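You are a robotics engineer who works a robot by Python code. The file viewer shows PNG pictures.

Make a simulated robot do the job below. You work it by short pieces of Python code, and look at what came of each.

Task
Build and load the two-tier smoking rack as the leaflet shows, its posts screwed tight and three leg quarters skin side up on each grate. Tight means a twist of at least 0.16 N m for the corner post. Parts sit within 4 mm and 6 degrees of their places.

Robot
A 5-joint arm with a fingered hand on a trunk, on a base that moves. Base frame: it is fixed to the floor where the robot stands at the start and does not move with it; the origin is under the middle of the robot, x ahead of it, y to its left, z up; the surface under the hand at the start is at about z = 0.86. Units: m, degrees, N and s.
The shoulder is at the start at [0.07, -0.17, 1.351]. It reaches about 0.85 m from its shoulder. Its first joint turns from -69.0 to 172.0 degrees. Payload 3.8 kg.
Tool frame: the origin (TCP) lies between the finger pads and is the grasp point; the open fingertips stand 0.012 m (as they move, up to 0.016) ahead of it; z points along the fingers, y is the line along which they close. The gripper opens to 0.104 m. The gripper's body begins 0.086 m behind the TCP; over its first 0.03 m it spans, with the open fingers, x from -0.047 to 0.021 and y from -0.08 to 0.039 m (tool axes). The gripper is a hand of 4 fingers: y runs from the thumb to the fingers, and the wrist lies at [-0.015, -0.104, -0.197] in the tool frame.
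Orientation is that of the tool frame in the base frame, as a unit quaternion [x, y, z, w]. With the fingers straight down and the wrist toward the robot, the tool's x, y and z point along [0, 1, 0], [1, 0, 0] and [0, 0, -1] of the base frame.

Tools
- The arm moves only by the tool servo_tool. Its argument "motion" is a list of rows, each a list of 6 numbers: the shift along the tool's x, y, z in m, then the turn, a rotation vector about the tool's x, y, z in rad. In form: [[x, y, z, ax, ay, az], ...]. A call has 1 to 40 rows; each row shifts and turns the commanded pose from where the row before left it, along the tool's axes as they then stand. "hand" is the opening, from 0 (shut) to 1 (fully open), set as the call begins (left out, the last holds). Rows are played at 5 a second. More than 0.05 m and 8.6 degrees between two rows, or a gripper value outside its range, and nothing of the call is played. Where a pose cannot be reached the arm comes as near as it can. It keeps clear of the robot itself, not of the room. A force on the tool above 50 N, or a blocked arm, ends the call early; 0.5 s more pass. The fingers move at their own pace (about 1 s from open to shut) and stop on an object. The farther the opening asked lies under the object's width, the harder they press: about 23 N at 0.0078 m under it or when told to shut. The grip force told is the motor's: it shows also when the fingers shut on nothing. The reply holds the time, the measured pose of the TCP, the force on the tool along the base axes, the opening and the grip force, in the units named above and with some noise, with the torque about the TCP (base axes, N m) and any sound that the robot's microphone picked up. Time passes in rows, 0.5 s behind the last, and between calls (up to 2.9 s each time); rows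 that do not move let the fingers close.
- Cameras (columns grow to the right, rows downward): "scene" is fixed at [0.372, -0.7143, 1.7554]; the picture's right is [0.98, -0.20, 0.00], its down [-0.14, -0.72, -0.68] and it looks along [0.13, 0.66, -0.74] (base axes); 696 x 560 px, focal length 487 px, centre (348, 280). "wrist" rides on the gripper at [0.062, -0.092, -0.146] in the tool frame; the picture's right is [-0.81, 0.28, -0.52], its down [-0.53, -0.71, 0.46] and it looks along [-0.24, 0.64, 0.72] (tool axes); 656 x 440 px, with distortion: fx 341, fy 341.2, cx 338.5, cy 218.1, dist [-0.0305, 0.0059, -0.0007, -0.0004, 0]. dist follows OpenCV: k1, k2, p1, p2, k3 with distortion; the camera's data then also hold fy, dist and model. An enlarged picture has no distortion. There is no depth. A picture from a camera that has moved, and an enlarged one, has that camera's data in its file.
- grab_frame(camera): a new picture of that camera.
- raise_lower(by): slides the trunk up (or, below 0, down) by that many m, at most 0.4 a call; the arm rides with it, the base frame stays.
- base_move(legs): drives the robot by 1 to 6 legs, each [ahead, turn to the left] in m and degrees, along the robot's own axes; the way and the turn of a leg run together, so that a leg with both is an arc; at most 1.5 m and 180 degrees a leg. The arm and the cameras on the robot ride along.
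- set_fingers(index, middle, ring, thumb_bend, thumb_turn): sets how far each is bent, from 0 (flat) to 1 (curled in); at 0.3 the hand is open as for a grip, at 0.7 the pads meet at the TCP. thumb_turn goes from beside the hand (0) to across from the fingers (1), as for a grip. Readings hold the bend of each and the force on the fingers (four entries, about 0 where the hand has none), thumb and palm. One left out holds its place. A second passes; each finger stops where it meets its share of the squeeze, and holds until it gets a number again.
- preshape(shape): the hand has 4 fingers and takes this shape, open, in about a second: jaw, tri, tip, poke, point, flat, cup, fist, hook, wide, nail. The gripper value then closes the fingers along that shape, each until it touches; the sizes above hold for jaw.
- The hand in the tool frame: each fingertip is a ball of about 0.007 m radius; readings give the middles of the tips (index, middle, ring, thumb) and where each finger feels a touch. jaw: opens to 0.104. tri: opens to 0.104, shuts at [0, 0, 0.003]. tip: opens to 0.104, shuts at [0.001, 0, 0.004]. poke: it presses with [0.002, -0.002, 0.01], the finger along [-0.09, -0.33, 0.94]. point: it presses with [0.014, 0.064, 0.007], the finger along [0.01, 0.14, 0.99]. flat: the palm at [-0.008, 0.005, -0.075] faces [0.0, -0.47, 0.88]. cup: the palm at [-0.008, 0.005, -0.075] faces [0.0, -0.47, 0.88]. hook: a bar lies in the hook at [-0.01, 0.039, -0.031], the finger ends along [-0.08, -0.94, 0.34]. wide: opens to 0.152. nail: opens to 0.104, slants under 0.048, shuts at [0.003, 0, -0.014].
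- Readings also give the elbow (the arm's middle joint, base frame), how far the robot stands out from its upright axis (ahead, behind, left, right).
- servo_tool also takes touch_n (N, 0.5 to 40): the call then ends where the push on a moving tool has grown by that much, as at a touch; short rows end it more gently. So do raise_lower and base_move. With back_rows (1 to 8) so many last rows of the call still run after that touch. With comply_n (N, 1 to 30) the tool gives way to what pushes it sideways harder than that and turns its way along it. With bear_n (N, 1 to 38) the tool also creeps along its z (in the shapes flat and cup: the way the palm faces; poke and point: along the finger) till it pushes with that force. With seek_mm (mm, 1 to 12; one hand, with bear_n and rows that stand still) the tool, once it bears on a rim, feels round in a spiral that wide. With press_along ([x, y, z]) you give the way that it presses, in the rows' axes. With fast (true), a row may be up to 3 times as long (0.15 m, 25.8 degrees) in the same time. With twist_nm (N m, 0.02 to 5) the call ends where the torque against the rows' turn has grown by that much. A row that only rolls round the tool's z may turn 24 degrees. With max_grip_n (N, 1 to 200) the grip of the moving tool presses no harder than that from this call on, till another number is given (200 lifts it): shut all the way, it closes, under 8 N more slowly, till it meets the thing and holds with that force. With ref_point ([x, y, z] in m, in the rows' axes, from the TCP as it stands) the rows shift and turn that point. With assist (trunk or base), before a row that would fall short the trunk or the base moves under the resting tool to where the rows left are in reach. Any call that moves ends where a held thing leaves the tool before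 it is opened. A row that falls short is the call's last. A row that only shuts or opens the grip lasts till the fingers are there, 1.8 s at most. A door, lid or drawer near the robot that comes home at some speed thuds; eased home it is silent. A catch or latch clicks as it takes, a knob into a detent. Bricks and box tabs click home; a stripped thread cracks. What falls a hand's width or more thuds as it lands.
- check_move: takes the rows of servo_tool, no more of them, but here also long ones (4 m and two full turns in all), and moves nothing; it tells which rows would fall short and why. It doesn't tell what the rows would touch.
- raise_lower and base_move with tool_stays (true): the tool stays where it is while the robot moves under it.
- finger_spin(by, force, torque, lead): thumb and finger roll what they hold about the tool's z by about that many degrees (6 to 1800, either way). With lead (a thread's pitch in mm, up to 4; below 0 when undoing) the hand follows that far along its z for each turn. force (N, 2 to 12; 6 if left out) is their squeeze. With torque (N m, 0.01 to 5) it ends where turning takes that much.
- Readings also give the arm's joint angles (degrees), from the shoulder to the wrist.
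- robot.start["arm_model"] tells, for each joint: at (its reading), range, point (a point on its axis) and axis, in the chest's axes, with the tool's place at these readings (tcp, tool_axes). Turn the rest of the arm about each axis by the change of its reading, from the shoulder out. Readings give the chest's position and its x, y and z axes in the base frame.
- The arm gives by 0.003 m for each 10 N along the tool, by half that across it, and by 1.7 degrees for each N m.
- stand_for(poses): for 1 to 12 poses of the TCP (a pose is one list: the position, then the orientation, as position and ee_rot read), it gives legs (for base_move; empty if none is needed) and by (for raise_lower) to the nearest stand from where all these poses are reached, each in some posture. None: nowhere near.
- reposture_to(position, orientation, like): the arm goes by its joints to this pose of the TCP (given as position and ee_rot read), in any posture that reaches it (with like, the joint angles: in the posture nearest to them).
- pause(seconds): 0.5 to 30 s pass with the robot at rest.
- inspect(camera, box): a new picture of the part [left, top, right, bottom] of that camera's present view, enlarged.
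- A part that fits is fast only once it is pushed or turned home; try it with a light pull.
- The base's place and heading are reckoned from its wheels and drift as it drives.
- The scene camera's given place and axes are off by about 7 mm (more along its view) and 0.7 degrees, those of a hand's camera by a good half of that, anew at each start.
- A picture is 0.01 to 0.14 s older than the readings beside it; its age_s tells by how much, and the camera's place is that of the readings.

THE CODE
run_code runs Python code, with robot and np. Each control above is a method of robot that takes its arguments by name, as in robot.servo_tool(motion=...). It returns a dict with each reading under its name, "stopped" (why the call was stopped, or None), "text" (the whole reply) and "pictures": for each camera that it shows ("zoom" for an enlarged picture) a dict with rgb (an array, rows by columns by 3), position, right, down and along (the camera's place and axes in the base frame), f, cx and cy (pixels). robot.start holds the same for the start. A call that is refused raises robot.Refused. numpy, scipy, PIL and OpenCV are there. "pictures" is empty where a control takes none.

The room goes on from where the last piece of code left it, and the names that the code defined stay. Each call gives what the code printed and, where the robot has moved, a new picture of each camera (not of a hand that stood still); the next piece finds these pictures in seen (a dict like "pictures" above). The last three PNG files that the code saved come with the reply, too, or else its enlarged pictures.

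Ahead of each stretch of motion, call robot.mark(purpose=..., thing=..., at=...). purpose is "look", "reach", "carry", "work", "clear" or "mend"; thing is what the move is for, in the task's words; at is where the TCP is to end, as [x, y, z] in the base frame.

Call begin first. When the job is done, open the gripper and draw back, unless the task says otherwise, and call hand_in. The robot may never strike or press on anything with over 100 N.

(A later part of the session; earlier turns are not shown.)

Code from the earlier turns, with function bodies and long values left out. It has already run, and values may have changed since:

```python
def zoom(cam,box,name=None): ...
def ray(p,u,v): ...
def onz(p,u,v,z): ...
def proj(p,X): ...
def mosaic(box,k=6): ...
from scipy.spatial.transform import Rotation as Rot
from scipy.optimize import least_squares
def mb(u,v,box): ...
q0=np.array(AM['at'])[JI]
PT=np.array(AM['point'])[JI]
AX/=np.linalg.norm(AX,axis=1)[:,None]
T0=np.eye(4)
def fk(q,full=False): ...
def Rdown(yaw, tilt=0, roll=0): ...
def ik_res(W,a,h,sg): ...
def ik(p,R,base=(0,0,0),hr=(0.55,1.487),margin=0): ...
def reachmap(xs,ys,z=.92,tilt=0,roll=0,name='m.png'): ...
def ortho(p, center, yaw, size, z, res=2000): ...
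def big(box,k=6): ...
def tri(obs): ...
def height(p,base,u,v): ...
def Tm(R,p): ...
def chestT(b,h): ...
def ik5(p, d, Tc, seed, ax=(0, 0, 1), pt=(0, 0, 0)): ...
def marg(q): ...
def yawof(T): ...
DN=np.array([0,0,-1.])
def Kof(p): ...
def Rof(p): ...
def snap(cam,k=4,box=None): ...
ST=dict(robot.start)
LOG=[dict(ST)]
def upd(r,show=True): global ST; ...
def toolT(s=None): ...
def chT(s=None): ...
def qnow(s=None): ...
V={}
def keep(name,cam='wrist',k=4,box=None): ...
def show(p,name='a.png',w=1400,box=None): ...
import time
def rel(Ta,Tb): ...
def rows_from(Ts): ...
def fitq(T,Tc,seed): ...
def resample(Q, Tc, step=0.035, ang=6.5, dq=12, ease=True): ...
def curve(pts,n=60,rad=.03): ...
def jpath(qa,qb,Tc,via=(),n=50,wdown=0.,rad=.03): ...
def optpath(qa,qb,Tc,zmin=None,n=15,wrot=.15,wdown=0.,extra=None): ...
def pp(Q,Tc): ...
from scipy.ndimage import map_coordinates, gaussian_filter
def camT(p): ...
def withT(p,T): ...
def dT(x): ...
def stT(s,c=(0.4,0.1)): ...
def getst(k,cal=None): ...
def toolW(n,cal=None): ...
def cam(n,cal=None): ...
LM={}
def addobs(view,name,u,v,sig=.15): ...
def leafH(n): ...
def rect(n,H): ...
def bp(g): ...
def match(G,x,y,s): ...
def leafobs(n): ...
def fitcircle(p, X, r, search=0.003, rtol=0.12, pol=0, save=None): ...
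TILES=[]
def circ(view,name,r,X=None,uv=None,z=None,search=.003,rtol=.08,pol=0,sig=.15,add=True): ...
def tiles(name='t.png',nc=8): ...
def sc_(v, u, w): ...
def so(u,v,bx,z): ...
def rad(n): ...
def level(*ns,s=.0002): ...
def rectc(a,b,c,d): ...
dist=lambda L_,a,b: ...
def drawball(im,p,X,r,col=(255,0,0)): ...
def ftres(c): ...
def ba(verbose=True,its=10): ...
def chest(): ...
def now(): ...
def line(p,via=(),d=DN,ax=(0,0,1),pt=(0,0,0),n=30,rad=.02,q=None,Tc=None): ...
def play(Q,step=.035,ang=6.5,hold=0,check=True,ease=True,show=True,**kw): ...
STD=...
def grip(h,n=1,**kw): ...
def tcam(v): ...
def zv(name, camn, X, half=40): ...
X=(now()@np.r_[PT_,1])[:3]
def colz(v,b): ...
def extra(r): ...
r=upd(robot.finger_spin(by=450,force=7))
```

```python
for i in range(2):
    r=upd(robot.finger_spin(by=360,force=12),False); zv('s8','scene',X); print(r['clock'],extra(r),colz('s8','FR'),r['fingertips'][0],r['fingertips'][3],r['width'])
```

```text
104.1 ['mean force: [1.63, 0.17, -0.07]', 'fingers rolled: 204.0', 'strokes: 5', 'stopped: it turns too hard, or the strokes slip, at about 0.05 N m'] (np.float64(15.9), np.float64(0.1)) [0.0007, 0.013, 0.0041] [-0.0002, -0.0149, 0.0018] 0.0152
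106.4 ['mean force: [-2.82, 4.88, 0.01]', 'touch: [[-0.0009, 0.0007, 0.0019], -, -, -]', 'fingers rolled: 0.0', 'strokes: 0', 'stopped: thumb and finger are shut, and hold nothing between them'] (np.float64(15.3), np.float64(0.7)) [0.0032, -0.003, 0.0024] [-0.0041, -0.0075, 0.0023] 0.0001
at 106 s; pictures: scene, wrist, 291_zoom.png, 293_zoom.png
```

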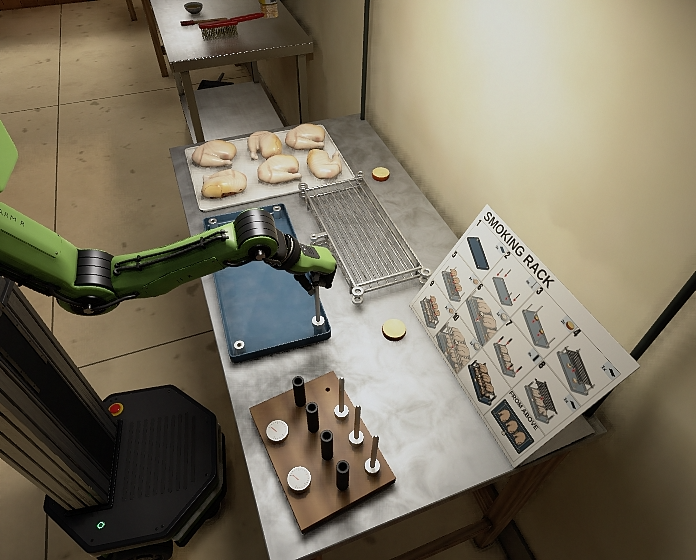

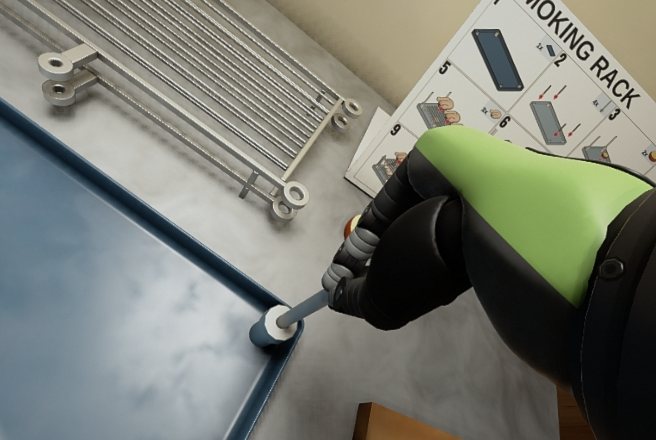

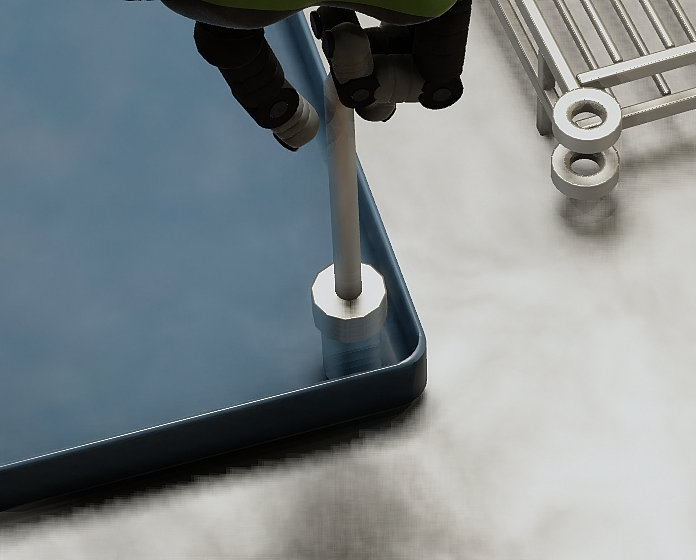

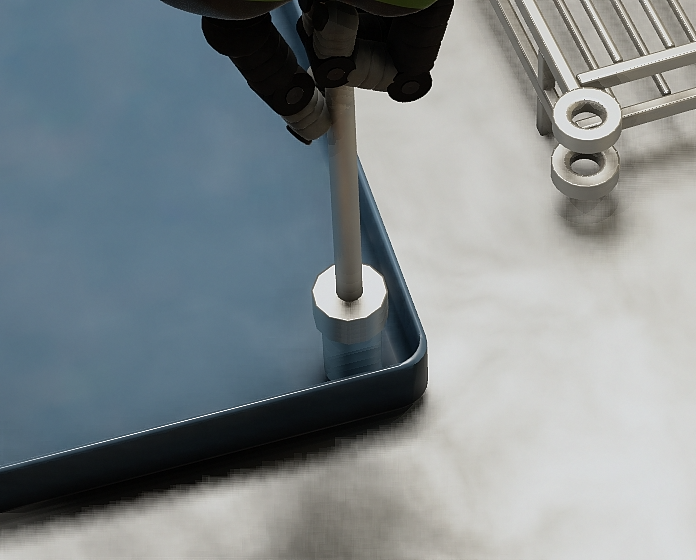

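```python
for s in LOG[-4:]: print(s['clock'],qnow(s),(chest()@fk(qnow(s)))[:3,3],np.array(s['position']),s['force'],s['fingertips'])
print(ST['text'])
zv('w10','wrist',now()[:3,3]+[0,0,-.04],70); show(V['w10'],'b.png',900)
print(circ('s8','held',.0133,X=np.r_[LM['FR'][:2],.9104],add=False)); TILES.clear()
```

```text
86.1 [ 19.9  -8.3  87.1 -71.  -13.3] [ 0.4488 -0.0758  1.0131] [ 0.4492 -0.076   1.0121] [3.1, -2.7, -1.0] [[0.0009, 0.0085, 0.004], [-0.009, -0.0029, -0.059], [-0.0248, -0.004, -0.0659], [-0.0006, -0.0101, 0.0032]]
91.1 [ 19.9  -8.4  87.1 -71.2 -13.3] [ 0.448  -0.0747  1.0129] [ 0.4491 -0.0744  1.0131] [0.2, 0.4, 0.3] [[0.0007, 0.013, 0.0041], [-0.0084, -0.0028, -0.0523], [-0.0256, -0.005, -0.0591], [-0.0001, -0.0141, 0.0026]]
104.1 [ 19.9  -8.4  87.1 -71.2 -13.3] [ 0.448  -0.0747  1.0129] [ 0.449  -0.0743  1.0131] [-0.5, -0.3, 0.4] [[0.0007, 0.013, 0.0041], [-0.0077, -0.0029, -0.0517], [-0.0256, -0.005, -0.0591], [-0.0002, -0.0149, 0.0018]]
106.4 [ 19.7  -8.7  87.  -71.3 -13.3] [ 0.4457 -0.0715  1.0107] [ 0.4459 -0.0699  1.0114] [-6.1, 12.6, 0.2] [[0.0032, -0.003, 0.0024], [-0.0079, -0.0023, -0.0597], [-0.0247, -0.0038, -0.0663], [-0.0041, -0.0075, 0.0023]]
clock: 106.4
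position: [0.4459, -0.0699, 1.0114]
ee_rot: [0.618, 0.786, -0.003, -0.005]
force: [-6.1, 12.6, 0.2]
mean force: [-2.82, 4.88, 0.01]
wrist_torque: [0.02, 0.0, 0.02]
width: 0.0001
grasp_force: 12.0
shape: tip
bend: [0.73, 1.0, 1.0, 0.69, 1.0]
finger forces: [20.2, 0.0, 0.0, 0.0, 0.0, 0.0]
fingertips: [[0.0032, -0.003, 0.0024], [-0.0079, -0.0023, -0.0597], [-0.0247, -0.0038, -0.0663], [-0.0041, -0.0075, 0.0023]]
touch: [[-0.0009, 0.0007, 0.0019], -, -, -]
joint angles: [19.7, -8.7, 0.0, 87.0, 0.0, -71.3, -13.3]
elbow: [0.0672, -0.1145, 1.1566]
trunk travel left (down, up): [-0.914, 0.026]
robot x, y, heading: [-0.1409, 0.0022, -0.0]
stands out: [0.632, 0.272, 0.309, 0.309]
chest position: [-0.1419, 0.0038, 1.4613]
chest axes: [[1.0, 0.0005, 0.0009], [-0.0005, 1.0, -0.0028], [-0.0009, 0.0028, 1.0]]
fingers rolled: 0.0
strokes: 0
stopped: thumb and finger are shut, and hold nothing between them
[ 0.4483 -0.0761  0.9104]
at 106 s; pictures: b.png
```

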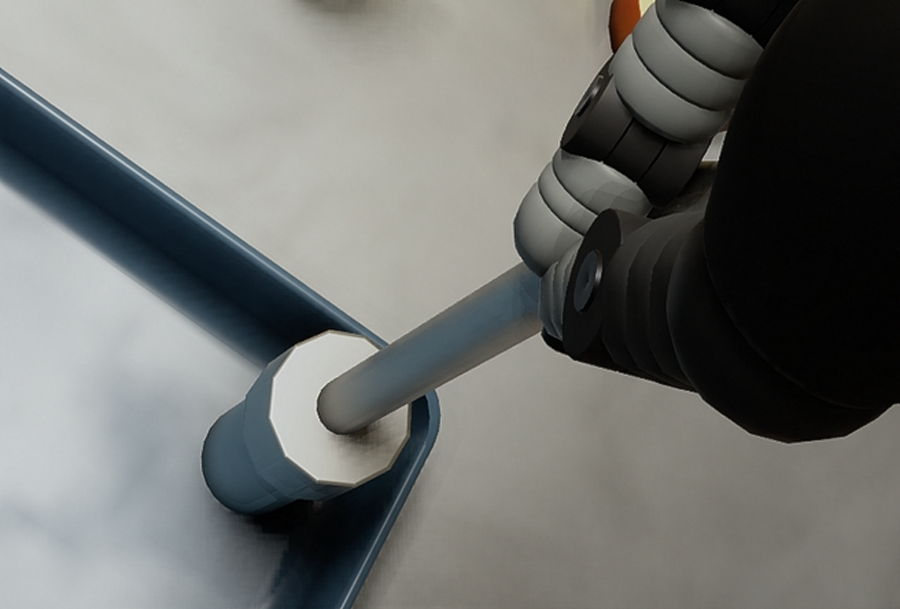

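```python
robot.mark(purpose='mend',thing='corner post',at=[*LM['FR'][:2],1.0125])
grip(.16,1)
zv('w10','wrist',now()[:3,3]+[0,0,-.04],70); show(V['w10'],'b.png',900); zv('s8','scene',X); print(colz('s8','FR'),now()[:3,3])
Tw=toolW('w10'); cw=circ('w10','held',.0133,X=np.r_[LM['FR'][:2],.9104],add=False); print('collar in tool',np.linalg.inv(Tw)@np.r_[cw,1]); TILES.clear()
```

```text
t 109.0 stop None p [0.4439, -0.0701, 1.0107] yaw 13.8 zax [-0.012  0.004 -1.   ] F [0.1, 0.0, -0.2] Tq [0.0, -0.01, -0.03] w 0.018 g 0.0 q [19.4, -8.9, 0.0, 87.3, 0.0, -71.5, -13.4] chest [-0.1391, 0.001, 1.4625]
    [0.0, 0.0, 0.1, 0.0, 0.0, 0.0] [[0.0001, 0.016, 0.0039], [-0.009, -0.0046, -0.0471], [-0.025, -0.0065, -0.0565], [0.0001, -0.0177, 0.0028]] ['mean force: [-0.83, 1.22, 0.39]']
(np.float64(15.3), np.float64(0.6)) [ 0.4434 -0.0697  1.01  ]
collar in tool [-0.0079  0.0047  0.1012  1.    ]
at 109 s; pictures: scene, wrist, b.png
```

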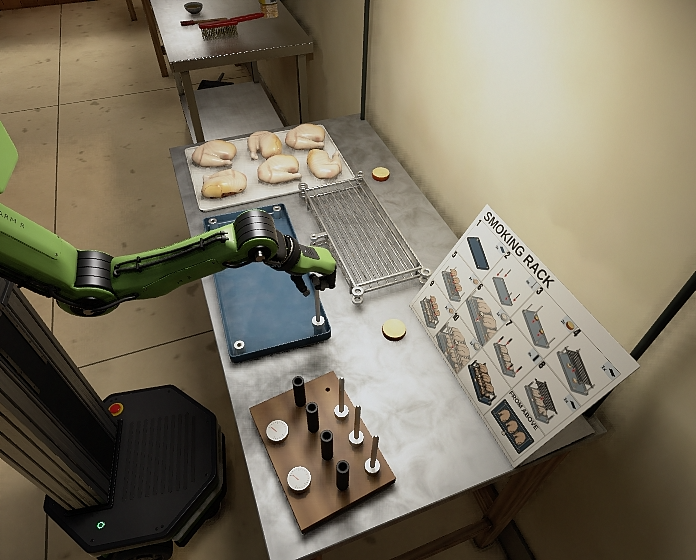

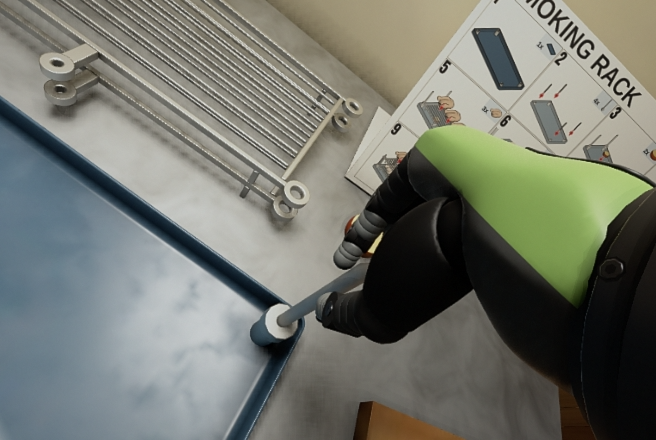

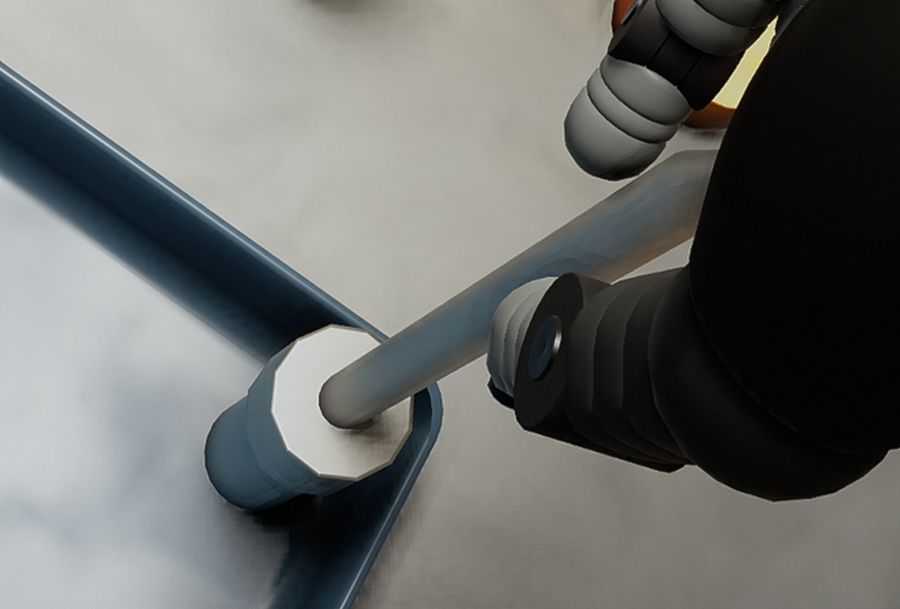

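```python
FRn=np.array([.4483,-.0760])
play(line(np.r_[FRn,1.0085],pt=(.0007,-.0004,.0036)),step=.005,hold=1)
zv('w10','wrist',now()[:3,3]+[0,0,-.04],70); Tw=toolW('w10'); cw=circ('w10','held',.0133,X=np.r_[LM['FR'][:2],.9104],add=False,search=.004); TILES.clear()
d=np.linalg.inv(Tw)@np.r_[cw[:2],Tw[2,3],1]; print('rod in tool',d)
if abs(d[0]-.0007)<.0013:
    robot.mark(purpose='work',thing='corner post',at=[*FRn,1.012])
    r=upd(robot.finger_spin(by=360,force=8),False); zv('s8','scene',X); print(r['clock'],extra(r),colz('s8','FR'),r['fingertips'][0],r['fingertips'][3],r['width'])
```

```text
t 110.0 stop None p [0.4545, -0.0821, 1.0153] yaw 12.8 zax [ 0.006 -0.005 -1.   ] F [0.4, 0.5, -0.2] Tq [-0.03, -0.02, -0.01] w 0.0172 g 0.0 q [20.4, -7.7, 0.0, 86.8, 0.0, -70.6, -12.7] chest [-0.1391, 0.0009, 1.4625]
   rows 4 now [ 0.4539 -0.0814  1.0157] err [ 5.8 -3.9  3.5  6.4  8.1 -4.8]
rod in tool [ 0.006  -0.0026 -0.0001  1.    ]
at 110 s; pictures: scene, wrist, 302_zoom.png
```

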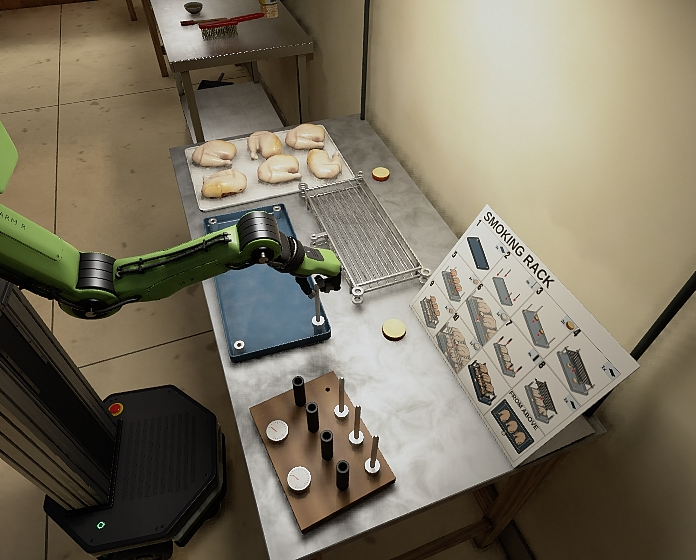

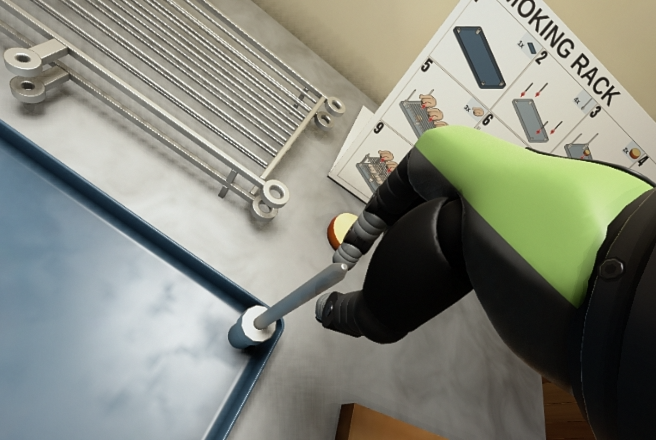

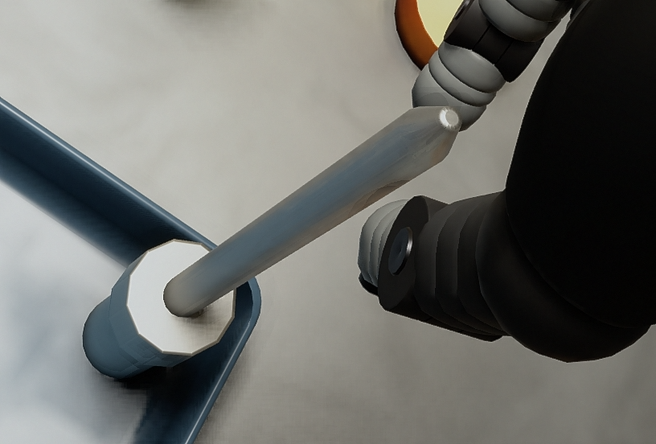

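```python
QC=qnow().copy()
def cmd(): return chest()@fk(QC)
def line(p,via=(),d=DN,ax=(0,0,1),pt=(0,0,0),n=30,rad=.02,q=None,Tc=None):
    Tc=chest() if Tc is None else Tc; q=QC if q is None else q; T=Tc@fk(q); d0=T[:3,:3]@np.array(ax,float)
    P=curve([T[:3,:3]@np.array(pt,float)+T[:3,3],*via,p],n,rad); Q=[q]
    for s,x in zip(np.linspace(0,1,n)[1:],P[1:]):
        dd=d0+(np.array(d)-d0)*min(1,s*1.5); dd/=np.linalg.norm(dd); q,e=ik5(x,dd,Tc,q,ax,pt); assert e<1e-4,('no ik',x,e); Q.append(q)
    return np.array(Q)
def play(Q,step=.035,ang=6.5,hold=0,check=True,ease=True,show=True,free=True,**kw):
    global QC
    Tc=chest(); Qr=resample(Q,Tc,step,ang,ease=ease); m=min(marg(q) for q in Qr); assert m>0,('limit',m)
    rows=rows_from([Tc@fk(q) for q in Qr])+[[0]*6]*hold
    if check:
        t=robot.check_move(motion=rows)['text']; assert t.startswith('every row'),t
    r=upd(robot.servo_tool(motion=rows,**kw),show); T=now(); err=rel(T,Tc@fk(Qr[-1]))
    if r['stopped']:
        tt=np.linspace(0,len(Qr)-1,300); Qd=np.stack([np.interp(tt,np.arange(len(Qr)),Qr[:,j]) for j in range(5)],1)
        QC=Qd[np.argmin([np.linalg.norm(rel(T,Tc@fk(q))*[1,1,1,.1,.1,.1]) for q in Qd])]
    elif 'bear_n' in kw: QC=qnow().copy()
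    else: QC=Qr[-1]+(.4 if free else 0)*(qnow()-Qr[-1])
    if show: print('   rows',len(rows),'now',T[:3,3],'err',(err*1e3).round(1),extra(r))
    return r
def rod_in_tool(b,zc):
    zv('wt','wrist',np.r_[b[:2],zc+.03],55); Tw=toolW('wt'); cw=circ('wt','held',.0133,X=np.r_[b[:2],zc],add=False,search=.004); TILES.clear()
    return (np.linalg.inv(Tw)@np.r_[cw[:2],Tw[2,3]-.0036,1])[:3]
play(line(np.r_[FRn,1.0085],pt=(.0007,-.0004,.0036)),step=.005,hold=1)
d=rod_in_tool(FRn,.9104); print('rod in tool',d)
if abs(d[0]-.0007)<.0013:
    robot.mark(purpose='work',thing='corner post',at=[*FRn,1.012])
    r=upd(robot.finger_spin(by=360,force=8),False); zv('s8','scene',X); print(r['clock'],extra(r),colz('s8','FR'),r['fingertips'][0],r['fingertips'][3],r['width'])
```

```text
t 111.2 stop None p [0.4497, -0.0778, 1.0109] yaw 13.1 zax [ 0.  0. -1.] F [-0.6, -0.6, 1.1] Tq [-0.01, -0.01, 0.01] w 0.0172 g 0.1 q [19.6, -8.2, 0.0, 87.2, 0.0, -70.5, -12.9] chest [-0.1392, 0.0008, 1.4625]
   rows 4 now [ 0.4488 -0.0765  1.012 ] err [-0.1  0.1 -0.1  3.2  0.6 -0.1] []
rod in tool [ 0.0016 -0.0004  0.0036]
118.5 ['mean force: [1.28, -0.18, -0.05]', 'fingers rolled: 89.0', 'strokes: 2', 'stopped: it turns too hard, or the strokes slip, at about 0.04 N m'] (np.float64(15.0), np.float64(0.8)) [-0.0007, 0.0139, 0.0037] [-0.0004, -0.0141, 0.0026] 0.0144
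at 118 s; pictures: scene, wrist, 306_zoom.png, 308_zoom.png
```

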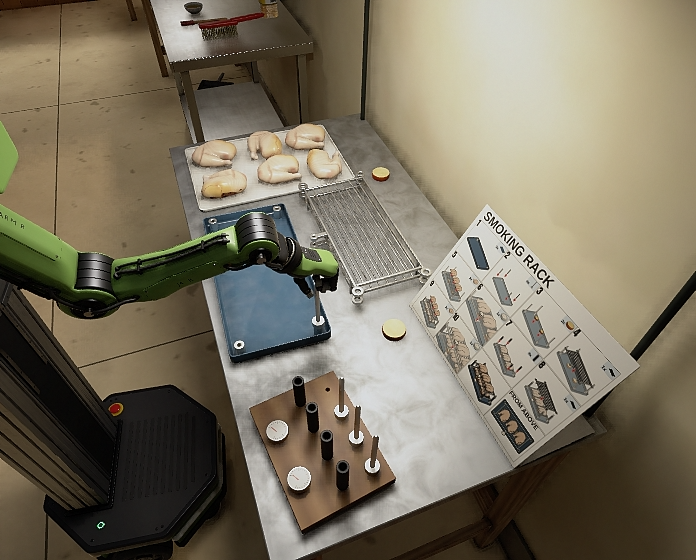

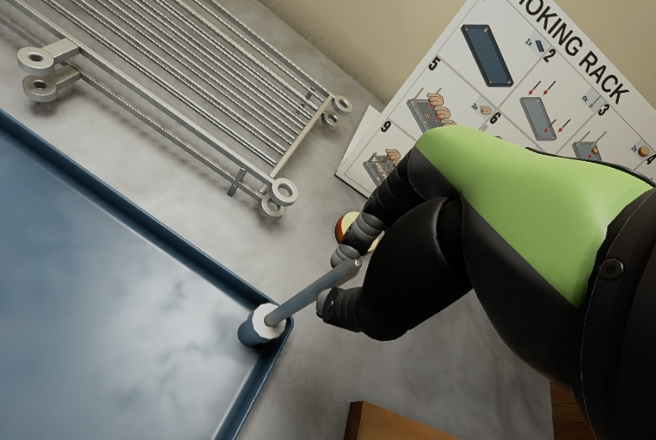

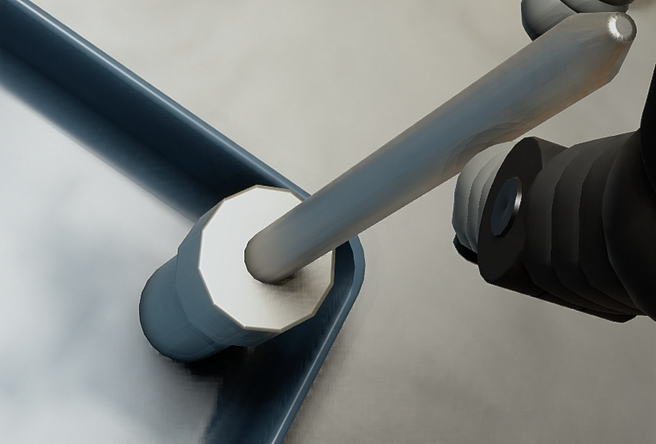

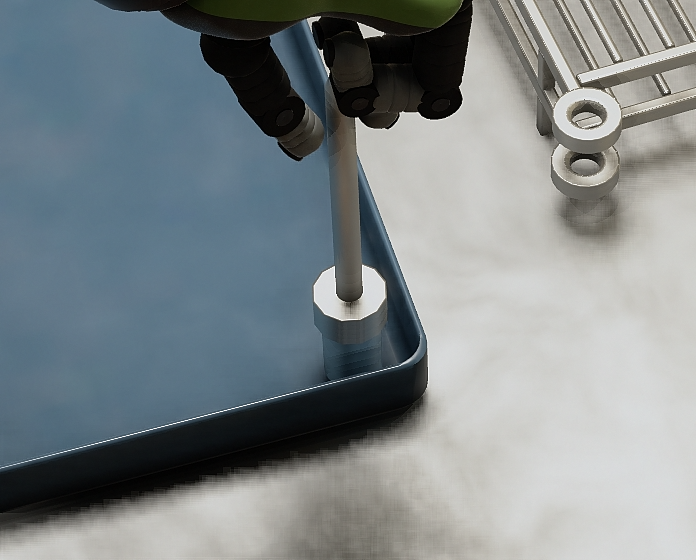

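```python
LM['FRn']=np.r_[FRn,LM['FR'][2]]; LM['FRn'][1]=-.0761
r=upd(robot.finger_spin(by=360,force=8,torque=.07),False); zv('s8','scene',X); print(r['clock'],extra(r),colz('s8','FRn'),r['fingertips'][0],r['fingertips'][3],r['width'],now()[:3,3])
```

```text
149.0 ['fingers rolled: 74.0', 'strokes: 2', 'stopped: it turns too hard, or the strokes slip, at about 0.00 N m'] (np.float64(15.2), np.float64(1.3)) [-0.0002, 0.0185, 0.0037] [-0.0006, -0.021, 0.0031] 0.025 [ 0.4595 -0.0807  1.0125]
at 149 s; pictures: scene, wrist, 311_zoom.png
```

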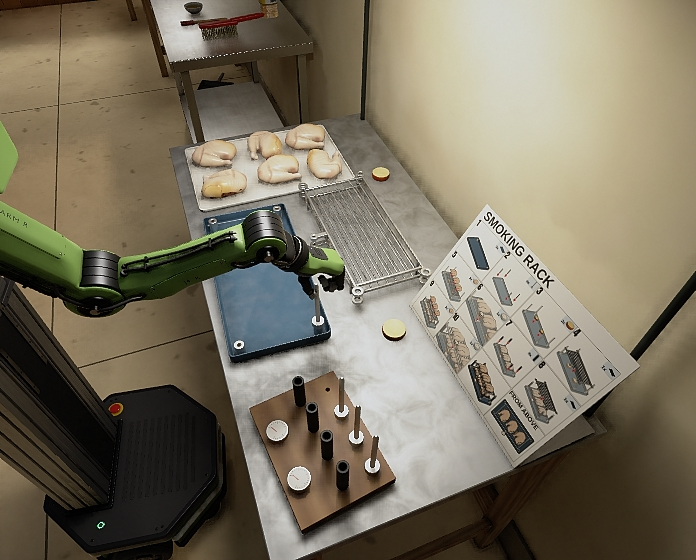

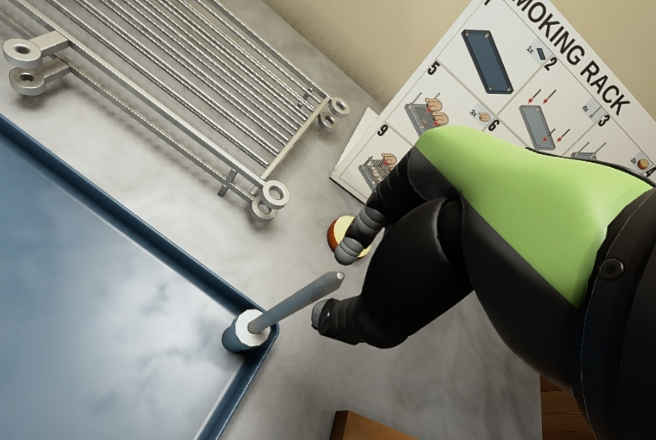

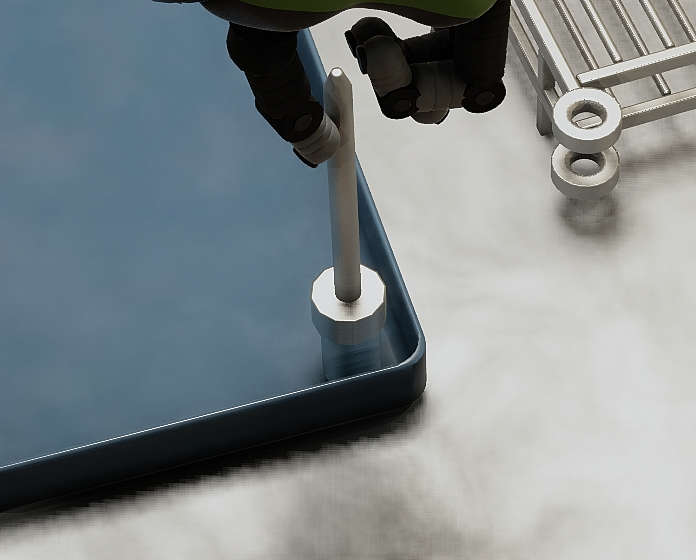

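```python
QC=qnow().copy()
def colpos(v,b,z):
    c=circ(v,'held',.0133,X=np.r_[b[:2],z],add=False,search=.005); TILES.clear(); return c
def colang(v,c):
    # phase of the 12-gon collar (deg, mod 30)
    p=cam(v); th=np.radians(np.arange(0,360,2.)); rr=np.arange(.0118,.0148,.00005)
    P=np.stack([c[0]+rr[None]*np.cos(th)[:,None],c[1]+rr[None]*np.sin(th)[:,None],np.full((len(th),len(rr)),c[2])],-1).reshape(-1,3)
    uv=proj(p,P); g=map_coordinates(p['rgb'].astype(float).mean(2),[uv[:,1],uv[:,0]],order=1).reshape(len(th),len(rr))
    d=np.abs(gaussian_filter(g,(0,1.5),order=(0,1))); best=[]
    for ph in np.arange(0,30,.5):
        sc=0
        for R in np.arange(.0130,.0142,.0001):
            a=(np.degrees(th)-ph)%30-15; r=R*np.cos(np.radians(15))/np.cos(np.radians(a))
            sc=max(sc,np.sqrt(map_coordinates(d,[np.arange(len(th)),(r-rr[0])/.00005],order=1,mode='nearest')).mean())
        best.append(sc)
    return np.argmax(best)*.5
c=colpos('s8',FRn,.9097); print(c,colang('s8',c))
zv('w10','wrist',np.r_[FRn,.93],55); cw=colpos('w10',FRn,.9097); print(cw,colang('w10',cw))
FRn=c[:2]
robot.mark(purpose='mend',thing='corner post',at=[*FRn,1.0115])
play(line(np.r_[FRn,1.008],pt=(.0005,-.0004,.0036)),step=.006,hold=1,hand=.16)
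d=rod_in_tool(FRn,.9097); print('rod in tool',d)
```

```text
[ 0.4478 -0.076   0.9097] 1.5
[ 0.4484 -0.0767  0.9097] 1.5
t 150.4 stop None p [0.448, -0.0757, 1.0124] yaw 12.9 zax [ 0.005  0.003 -1.   ] F [-0.2, -0.2, 0.8] Tq [0.01, 0.04, 0.0] w 0.0164 g 0.0 q [19.4, -8.3, 0.0, 87.5, 0.0, -70.5, -12.8] chest [-0.139, 0.0006, 1.4625]
   rows 5 now [ 0.4481 -0.0755  1.0124] err [-0.9 -0.   0.8  5.3 -1.9 -1.9] []
rod in tool [0.0004 0.0003 0.0036]
at 150 s; pictures: scene, wrist, 313_zoom.png, 316_zoom.png
```

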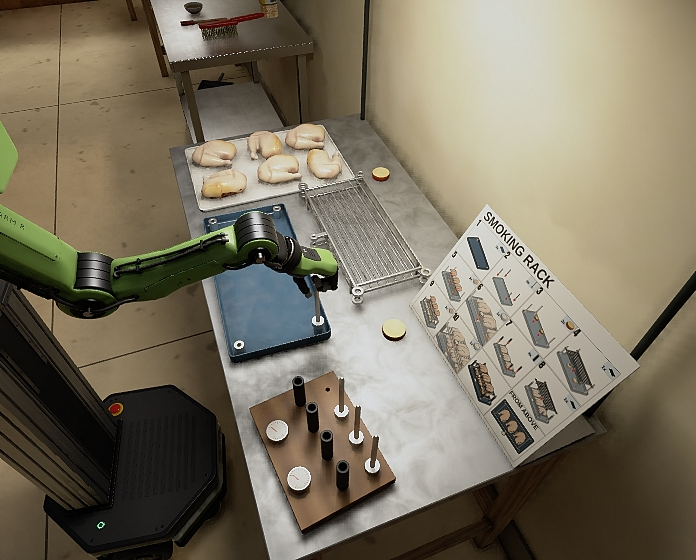

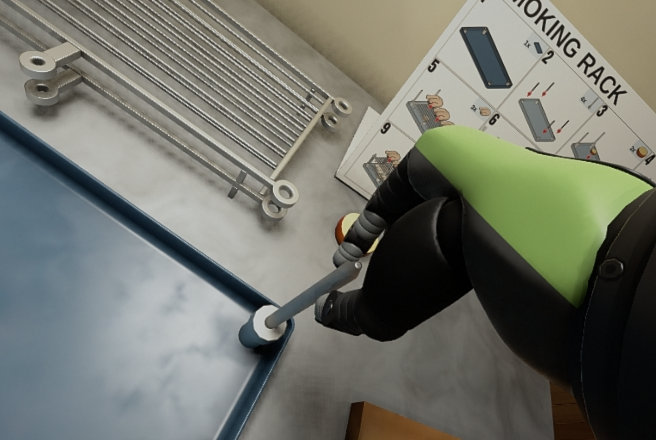

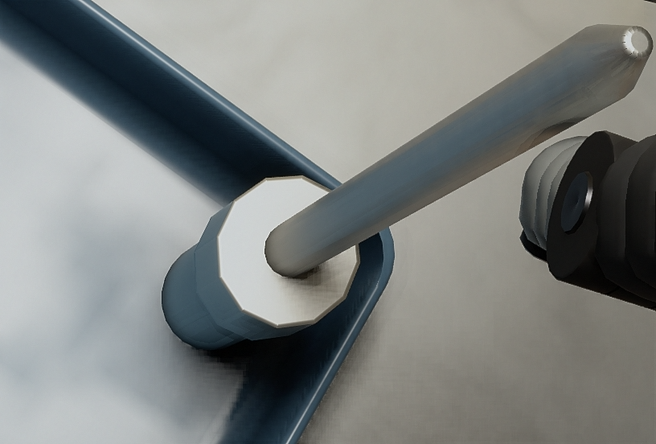

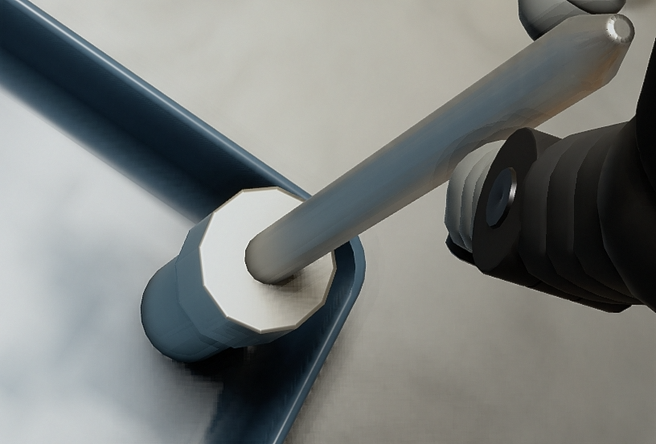

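```python
robot.mark(purpose='work',thing='corner post',at=[*FRn,1.0115])
LM['FRn'][:2]=FRn
def spin(by=420,force=7):
    r=upd(robot.finger_spin(by=by,force=force),False); zv('s8','scene',np.r_[FRn,.91]); h=colz('s8','FRn'); c=colpos('s8',FRn,LM['FRn'][2]+h[0]/1e3)
    print(r['clock'],extra(r),h,'ang',colang('s8',c),r['width'],now()[:3,3]); return r
spin(force=6); spin(by=240,force=8);
```

```text
157.6 ['mean force: [0.46, -0.02, -0.04]', 'fingers rolled: 76.0', 'strokes: 2', 'stopped: it turns too hard, or the strokes slip, at about 0.03 N m'] (np.float64(15.0), np.float64(0.1)) ang 3.0 0.0171 [ 0.4479 -0.0754  1.0118]
164.8 ['mean force: [0.51, -0.12, 0.14]', 'fingers rolled: 78.0', 'strokes: 2', 'stopped: it turns too hard, or the strokes slip, at about 0.05 N m'] (np.float64(14.6), np.float64(0.1)) ang 0.5 0.0156 [ 0.448  -0.0754  1.0118]
at 165 s; pictures: scene, wrist, 319_zoom.png, 321_zoom.png
```

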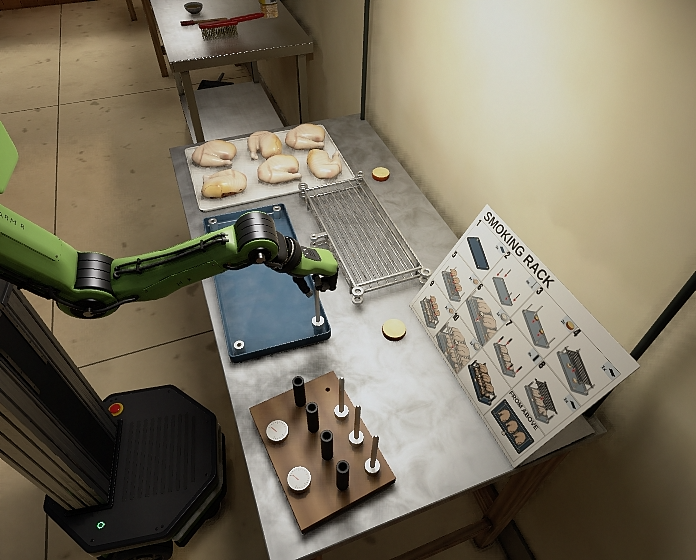

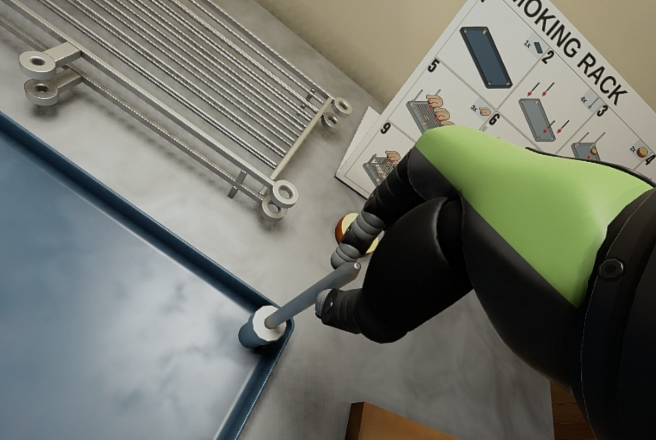

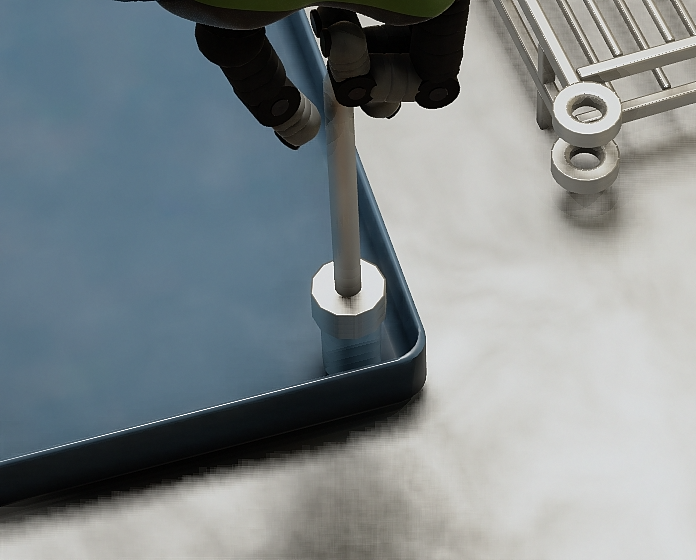

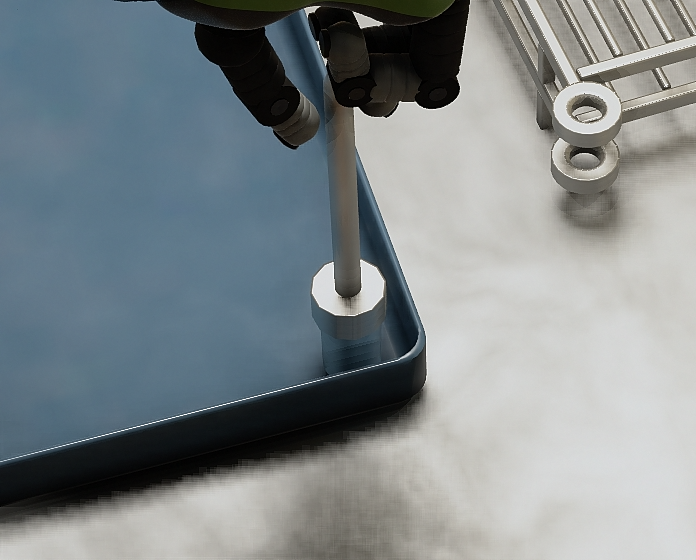

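```python
spin(by=240,force=9); spin(by=240,force=9);
```

```text
181.8 ['mean force: [0.51, -0.12, 0.18]', 'fingers rolled: 242.0', 'strokes: 7'] (np.float64(13.8), np.float64(0.1)) ang 7.5 0.0134 [ 0.448  -0.0753  1.0119]
189.0 ['mean force: [0.71, -0.25, 0.02]', 'fingers rolled: 59.0', 'strokes: 2', 'stopped: it turns too hard, or the strokes slip, at about 0.07 N m'] (np.float64(13.8), np.float64(0.1)) ang 0.5 0.0126 [ 0.4481 -0.0753  1.0119]
at 189 s; pictures: scene, wrist, 324_zoom.png, 326_zoom.png
```

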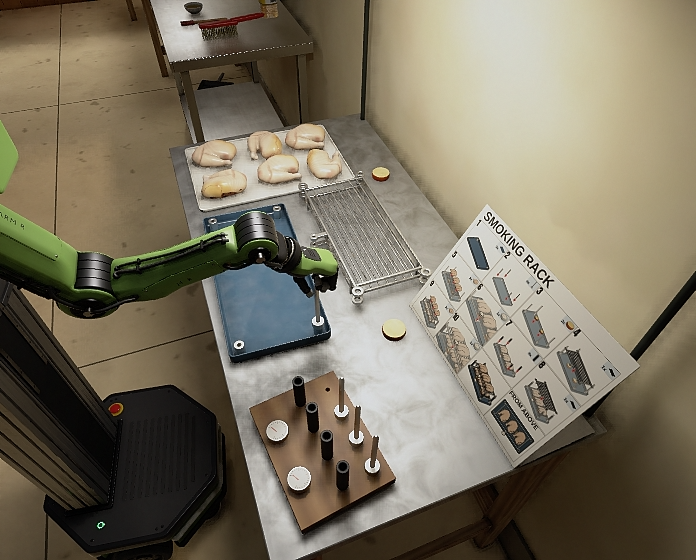

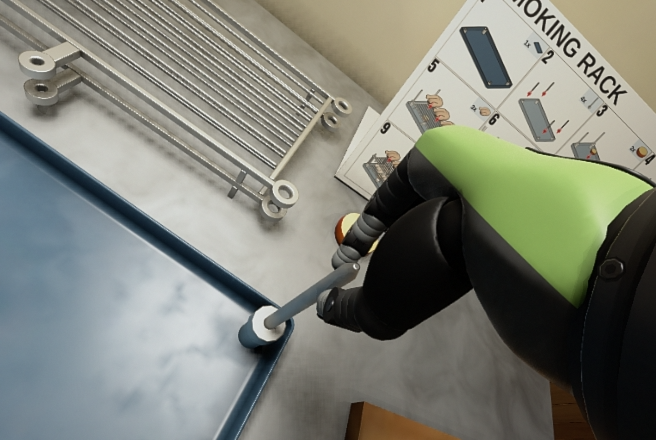

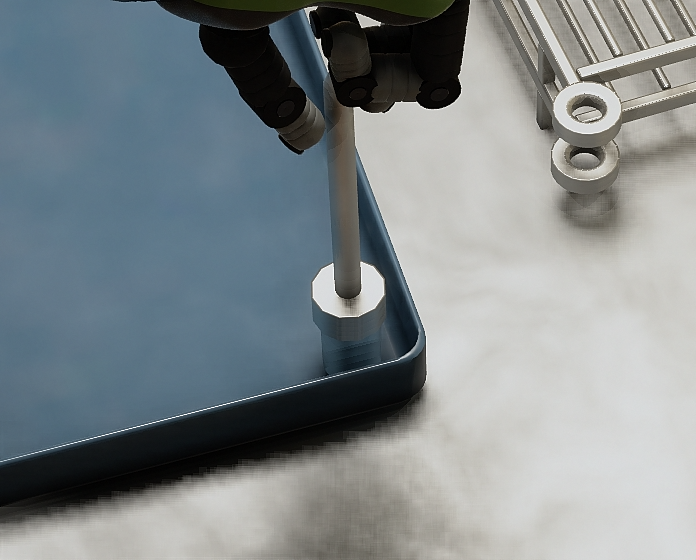

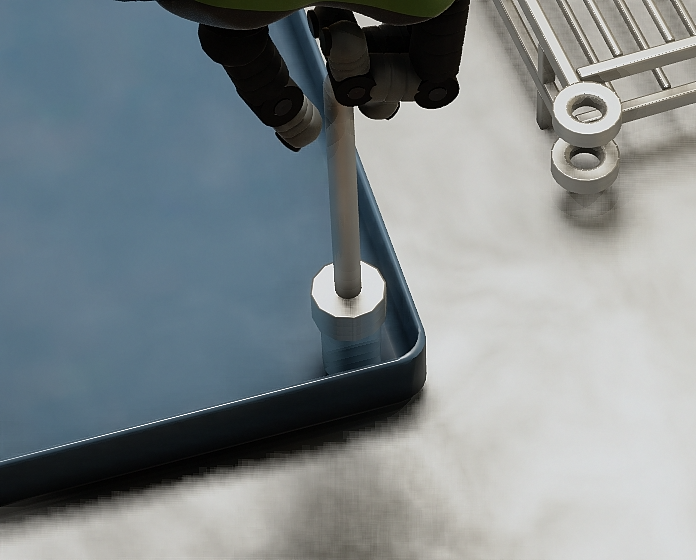

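```python
def ang3(T):
    # yaw of closing axis, beta (its slope), alpha (rod lean toward tool +x)
    up=T[2,:3]; return yawof(T),np.degrees(np.arcsin(up[1])),np.degrees(np.arctan2(up[0],-up[2]))
def Rang(yaw,beta,alpha): return Rdown(yaw)@Rot.from_euler('x',-beta,degrees=True).as_matrix()@Rot.from_euler('y',alpha,degrees=True).as_matrix()
print(ang3(Tm(Rang(10,5,30),[0,0,0])))
PIN=np.array([.0005,0,.0036])
def fkfast(q):
    T=np.eye(4)
    for i in range(5):
        a=np.radians(q[i]-q0[i]); K=KK[i]; R=np.eye(3)+np.sin(a)*K+(1-np.cos(a))*K2[i]
        T[:3,3]+=T[:3,:3]@(PT[i]-R@PT[i]); T[:3,:3]=T[:3,:3]@R
    return T@T0
KK=[np.array([[0,-a[2],a[1]],[a[2],0,-a[0]],[-a[1],a[0],0]]) for a in AX]; K2=[K@K for K in KK]
_fk=fk
def fk(q,full=False): return _fk(q,True) if full else fkfast(q)
def twistq(P,Tc,yaw,beta,alpha,seed,wb=2.,wa=1.):
    def f(q):
        T=Tc@fk(q); y,b,a=ang3(T)
        return np.r_[(T[:3,:3]@PIN+T[:3,3]-P)*2e4,((y-yaw+180)%360-180)*20,(b-beta)*wb,(a-alpha)*wa]
    return least_squares(f,seed,method='lm').x
def scan(P,b,alphas=(28,36,44),span=40,hs=(1.0,1.487)):
    out=[]
    for al in alphas:
        for yaw in range(-180,180,10):
            R=Rang(yaw,0,al)
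            for h,q,m in ik(P-R@PIN,R,b,hr=hs,margin=3):
                Tc=chestT(b,h); qs=[twistq(P,Tc,yaw+d,0,al,q) for d in(span/2,-span/2)]; an=[ang3(Tc@fk(x)) for x in qs]
                out.append((round(max(abs(an[0][1]),abs(an[1][1]))*2+abs(an[0][2]-an[1][2])/2,1),al,yaw,round(h,3),q.round(0),round(min(marg(x) for x in qs)),np.round(an,0).tolist()))
    return sorted(out,key=lambda o:o[0])
PC=np.r_[FRn,.902]
for o in scan(PC,(-.14,0,0),alphas=(28,40,50,-45))[:14]: print(o)
```

```text
(np.float64(9.999999999999998), np.float64(5.000000000000001), np.float64(29.999999999999996))
(np.float64(50.9), -45, 60, np.float64(1.174), array([ 19., -17., 117., -83., -78.]), 7, [[80.0, -20.0, -43.0], [40.0, 5.0, -20.0]])
(np.float64(75.8), 50, -40, np.float64(1.241), array([  7.,  -8., 112., -60.,  54.]), 16, [[-20.0, 2.0, 26.0], [-60.0, -32.0, 48.0]])
at 189 s; pictures: none, as the robot has not moved
```

```python
t=time.time()
for th in (15,25,35,50,70):
    print('th',th)
    for o in scan(PC,(-.14,0,th),alphas=(28,40,-42),span=30)[:5]: print('  ',o)
print(time.time()-t)
```

```text
th 15
   (np.float64(11.8), 40, -20, np.float64(1.06), array([ -32.,  144.,  128.,  -30., -165.]), -7, [[-5.0, -1.0, 30.0], [-35.0, 0.0, 50.0]])
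   (np.float64(33.5), 28, -30, np.float64(1.325), array([  4.,  12., 108., -68.,  59.]), 34, [[-15.0, 2.0, 13.0], [-45.0, -11.0, 37.0]])
   (np.float64(42.0), 40, -40, np.float64(1.188), array([  9.,  15., 126., -85.,  74.]), 17, [[-25.0, 4.0, 21.0], [-55.0, -16.0, 42.0]])
th 25
   (np.float64(0.6), 40, -10, np.float64(1.167), array([-37., 106., 122., -28., 157.]), -9, [[5.0, -0.0, 39.0], [-25.0, -0.0, 39.0]])
   (np.float64(5.4), 40, 0, np.float64(1.169), array([-36., 105., 117., -14., 150.]), 6, [[15.0, -1.0, 31.0], [-15.0, -1.0, 38.0]])
   (np.float64(6.3), 28, 0, np.float64(1.188), array([-42., 119., 119., -23., 155.]), 0, [[15.0, -1.0, 23.0], [-15.0, 1.0, 31.0]])
   (np.float64(6.7), 28, -10, np.float64(1.196), array([-46., 124., 122., -35., 168.]), -16, [[5.0, -1.0, 24.0], [-25.0, 1.0, 33.0]])
   (np.float64(8.2), 28, 10, np.float64(1.18), array([-40., 116., 114., -11., 146.]), 14, [[25.0, -1.0, 20.0], [-5.0, 1.0, 31.0]])
th 35
   (np.float64(2.7), -42, -170, np.float64(1.099), array([-55., 129.,  62., 100., -23.]), 1, [[-155.0, 1.0, -45.0], [175.0, 1.0, -44.0]])
   (np.float64(3.6), 40, -20, np.float64(1.301), array([-33.,  64., 114., -37., 127.]), 25, [[-5.0, 1.0, 42.0], [-35.0, -1.0, 38.0]])
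   (np.float64(6.9), -42, 90, np.float64(1.282), array([-39.,  81., 115., -14.,  16.]), 23, [[105.0, -0.0, -40.0], [75.0, 2.0, -47.0]])
   (np.float64(7.2), 28, 0, np.float64(1.28), array([-45.,  92., 112., -25., 136.]), 21, [[15.0, 0.0, 26.0], [-15.0, 1.0, 36.0]])
   (np.float64(7.2), 28, 90, np.float64(1.026), array([-38., 127.,  68.,  84., 104.]), 14, [[105.0, -1.0, 24.0], [75.0, 1.0, 35.0]])
th 50
   (np.float64(1.5), 28, -60, np.float64(1.352), array([-30.,  52., 115., -86., 146.]), 15, [[-45.0, -0.0, 28.0], [-75.0, -0.0, 27.0]])
   (np.float64(1.9), 28, -50, np.float64(1.354), array([-37.,  58., 115., -76., 148.]), 18, [[-35.0, -0.0, 26.0], [-65.0, -0.0, 27.0]])
   (np.float64(2.3), 28, -70, np.float64(1.345), array([-24.,  48., 114., -97., 147.]), 6, [[-55.0, 0.0, 29.0], [-85.0, -1.0, 27.0]])
   (np.float64(2.5), 28, -80, np.float64(1.335), array([ -17.,   45.,  113., -106.,  149.]), -2, [[-65.0, 1.0, 30.0], [-95.0, -0.0, 27.0]])
   (np.float64(3.2), 40, 100, np.float64(1.146), array([-60., 112.,  52.,  97.,  91.]), -2, [[115.0, -0.0, 40.0], [85.0, 0.0, 44.0]])
th 70
   (np.float64(6.9), 40, -80, np.float64(1.405), array([ -46.,   50.,  103.,  -88., -169.]), 1, [[-65.0, -1.0, 34.0], [-95.0, 1.0, 45.0]])
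   (np.float64(6.9), -42, 20, np.float64(1.377), array([-54.,  66., 109., -81.,  83.]), -32, [[35.0, 0.0, -41.0], [5.0, 2.0, -48.0]])
   (np.float64(8.2), 40, -70, np.float64(1.374), array([ -59.,   61.,  111.,  -84., -161.]), -9, [[-55.0, -0.0, 32.0], [-85.0, 1.0, 46.0]])
   (np.float64(8.5), -42, -20, np.float64(1.481), array([-15.,  40.,  68., -90.,  73.]), 20, [[-5.0, -2.0, -37.0], [-35.0, 1.0, -46.0]])
   (np.float64(8.6), 28, 80, np.float64(1.333), array([-62.,  75.,  47.,  72.,  82.]), -1, [[95.0, -1.0, 22.0], [65.0, -0.0, 37.0]])
7.306779861450195
at 189 s; pictures: none, as the robot has not moved
```

```python
def fetch_post(n,via_first=(),zg=1.001):
    tgt=np.r_[LM[n][:2],zg]; robot.mark(purpose='reach',thing='corner post',at=tgt.tolist())
    p0=cmd()[:3,3]; pt=(.0005,-.0003,0)
    play(line(tgt+[0,0,.012],via=[p0+[0,0,.045],*via_first,tgt+[0,0,.055]],pt=pt,rad=.03,n=50),step=.03,hand=.3)
    return tgt
def rod_check(n,zc=.8961):
    d=rod_in_tool(LM[n],zc); print('rod in tool',d); return d
tgt=fetch_post('col2'); d=rod_check('col2')
T=now(); corr=T[:3,:3]@np.r_[d[:2]-[.0005,-.0003],0]; print('corr',corr,'vs model',tgt-T[:3,3])
```

```text
t 191.6 stop None p [0.4584, -0.2892, 1.0129] yaw -22.6 zax [-0.006  0.001 -1.   ] F [-0.4, 0.4, -0.7] Tq [0.0, -0.05, 0.03] w 0.0323 g 0.1 q [21.3, 13.6, 0.0, 83.8, 0.0, -70.9, 21.6] chest [-0.139, 0.0007, 1.4625]
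   rows 11 now [ 0.4595 -0.2889  1.0142] err [-0.8  0.4  1.2 -4.9 -1.1 -2.8] []
rod in tool [ 0.0007 -0.      0.0036]
corr [ 0.0003  0.0001 -0.    ] vs model [-0.     -0.0003 -0.0132]
at 192 s; pictures: scene, wrist, 330_zoom.png
```

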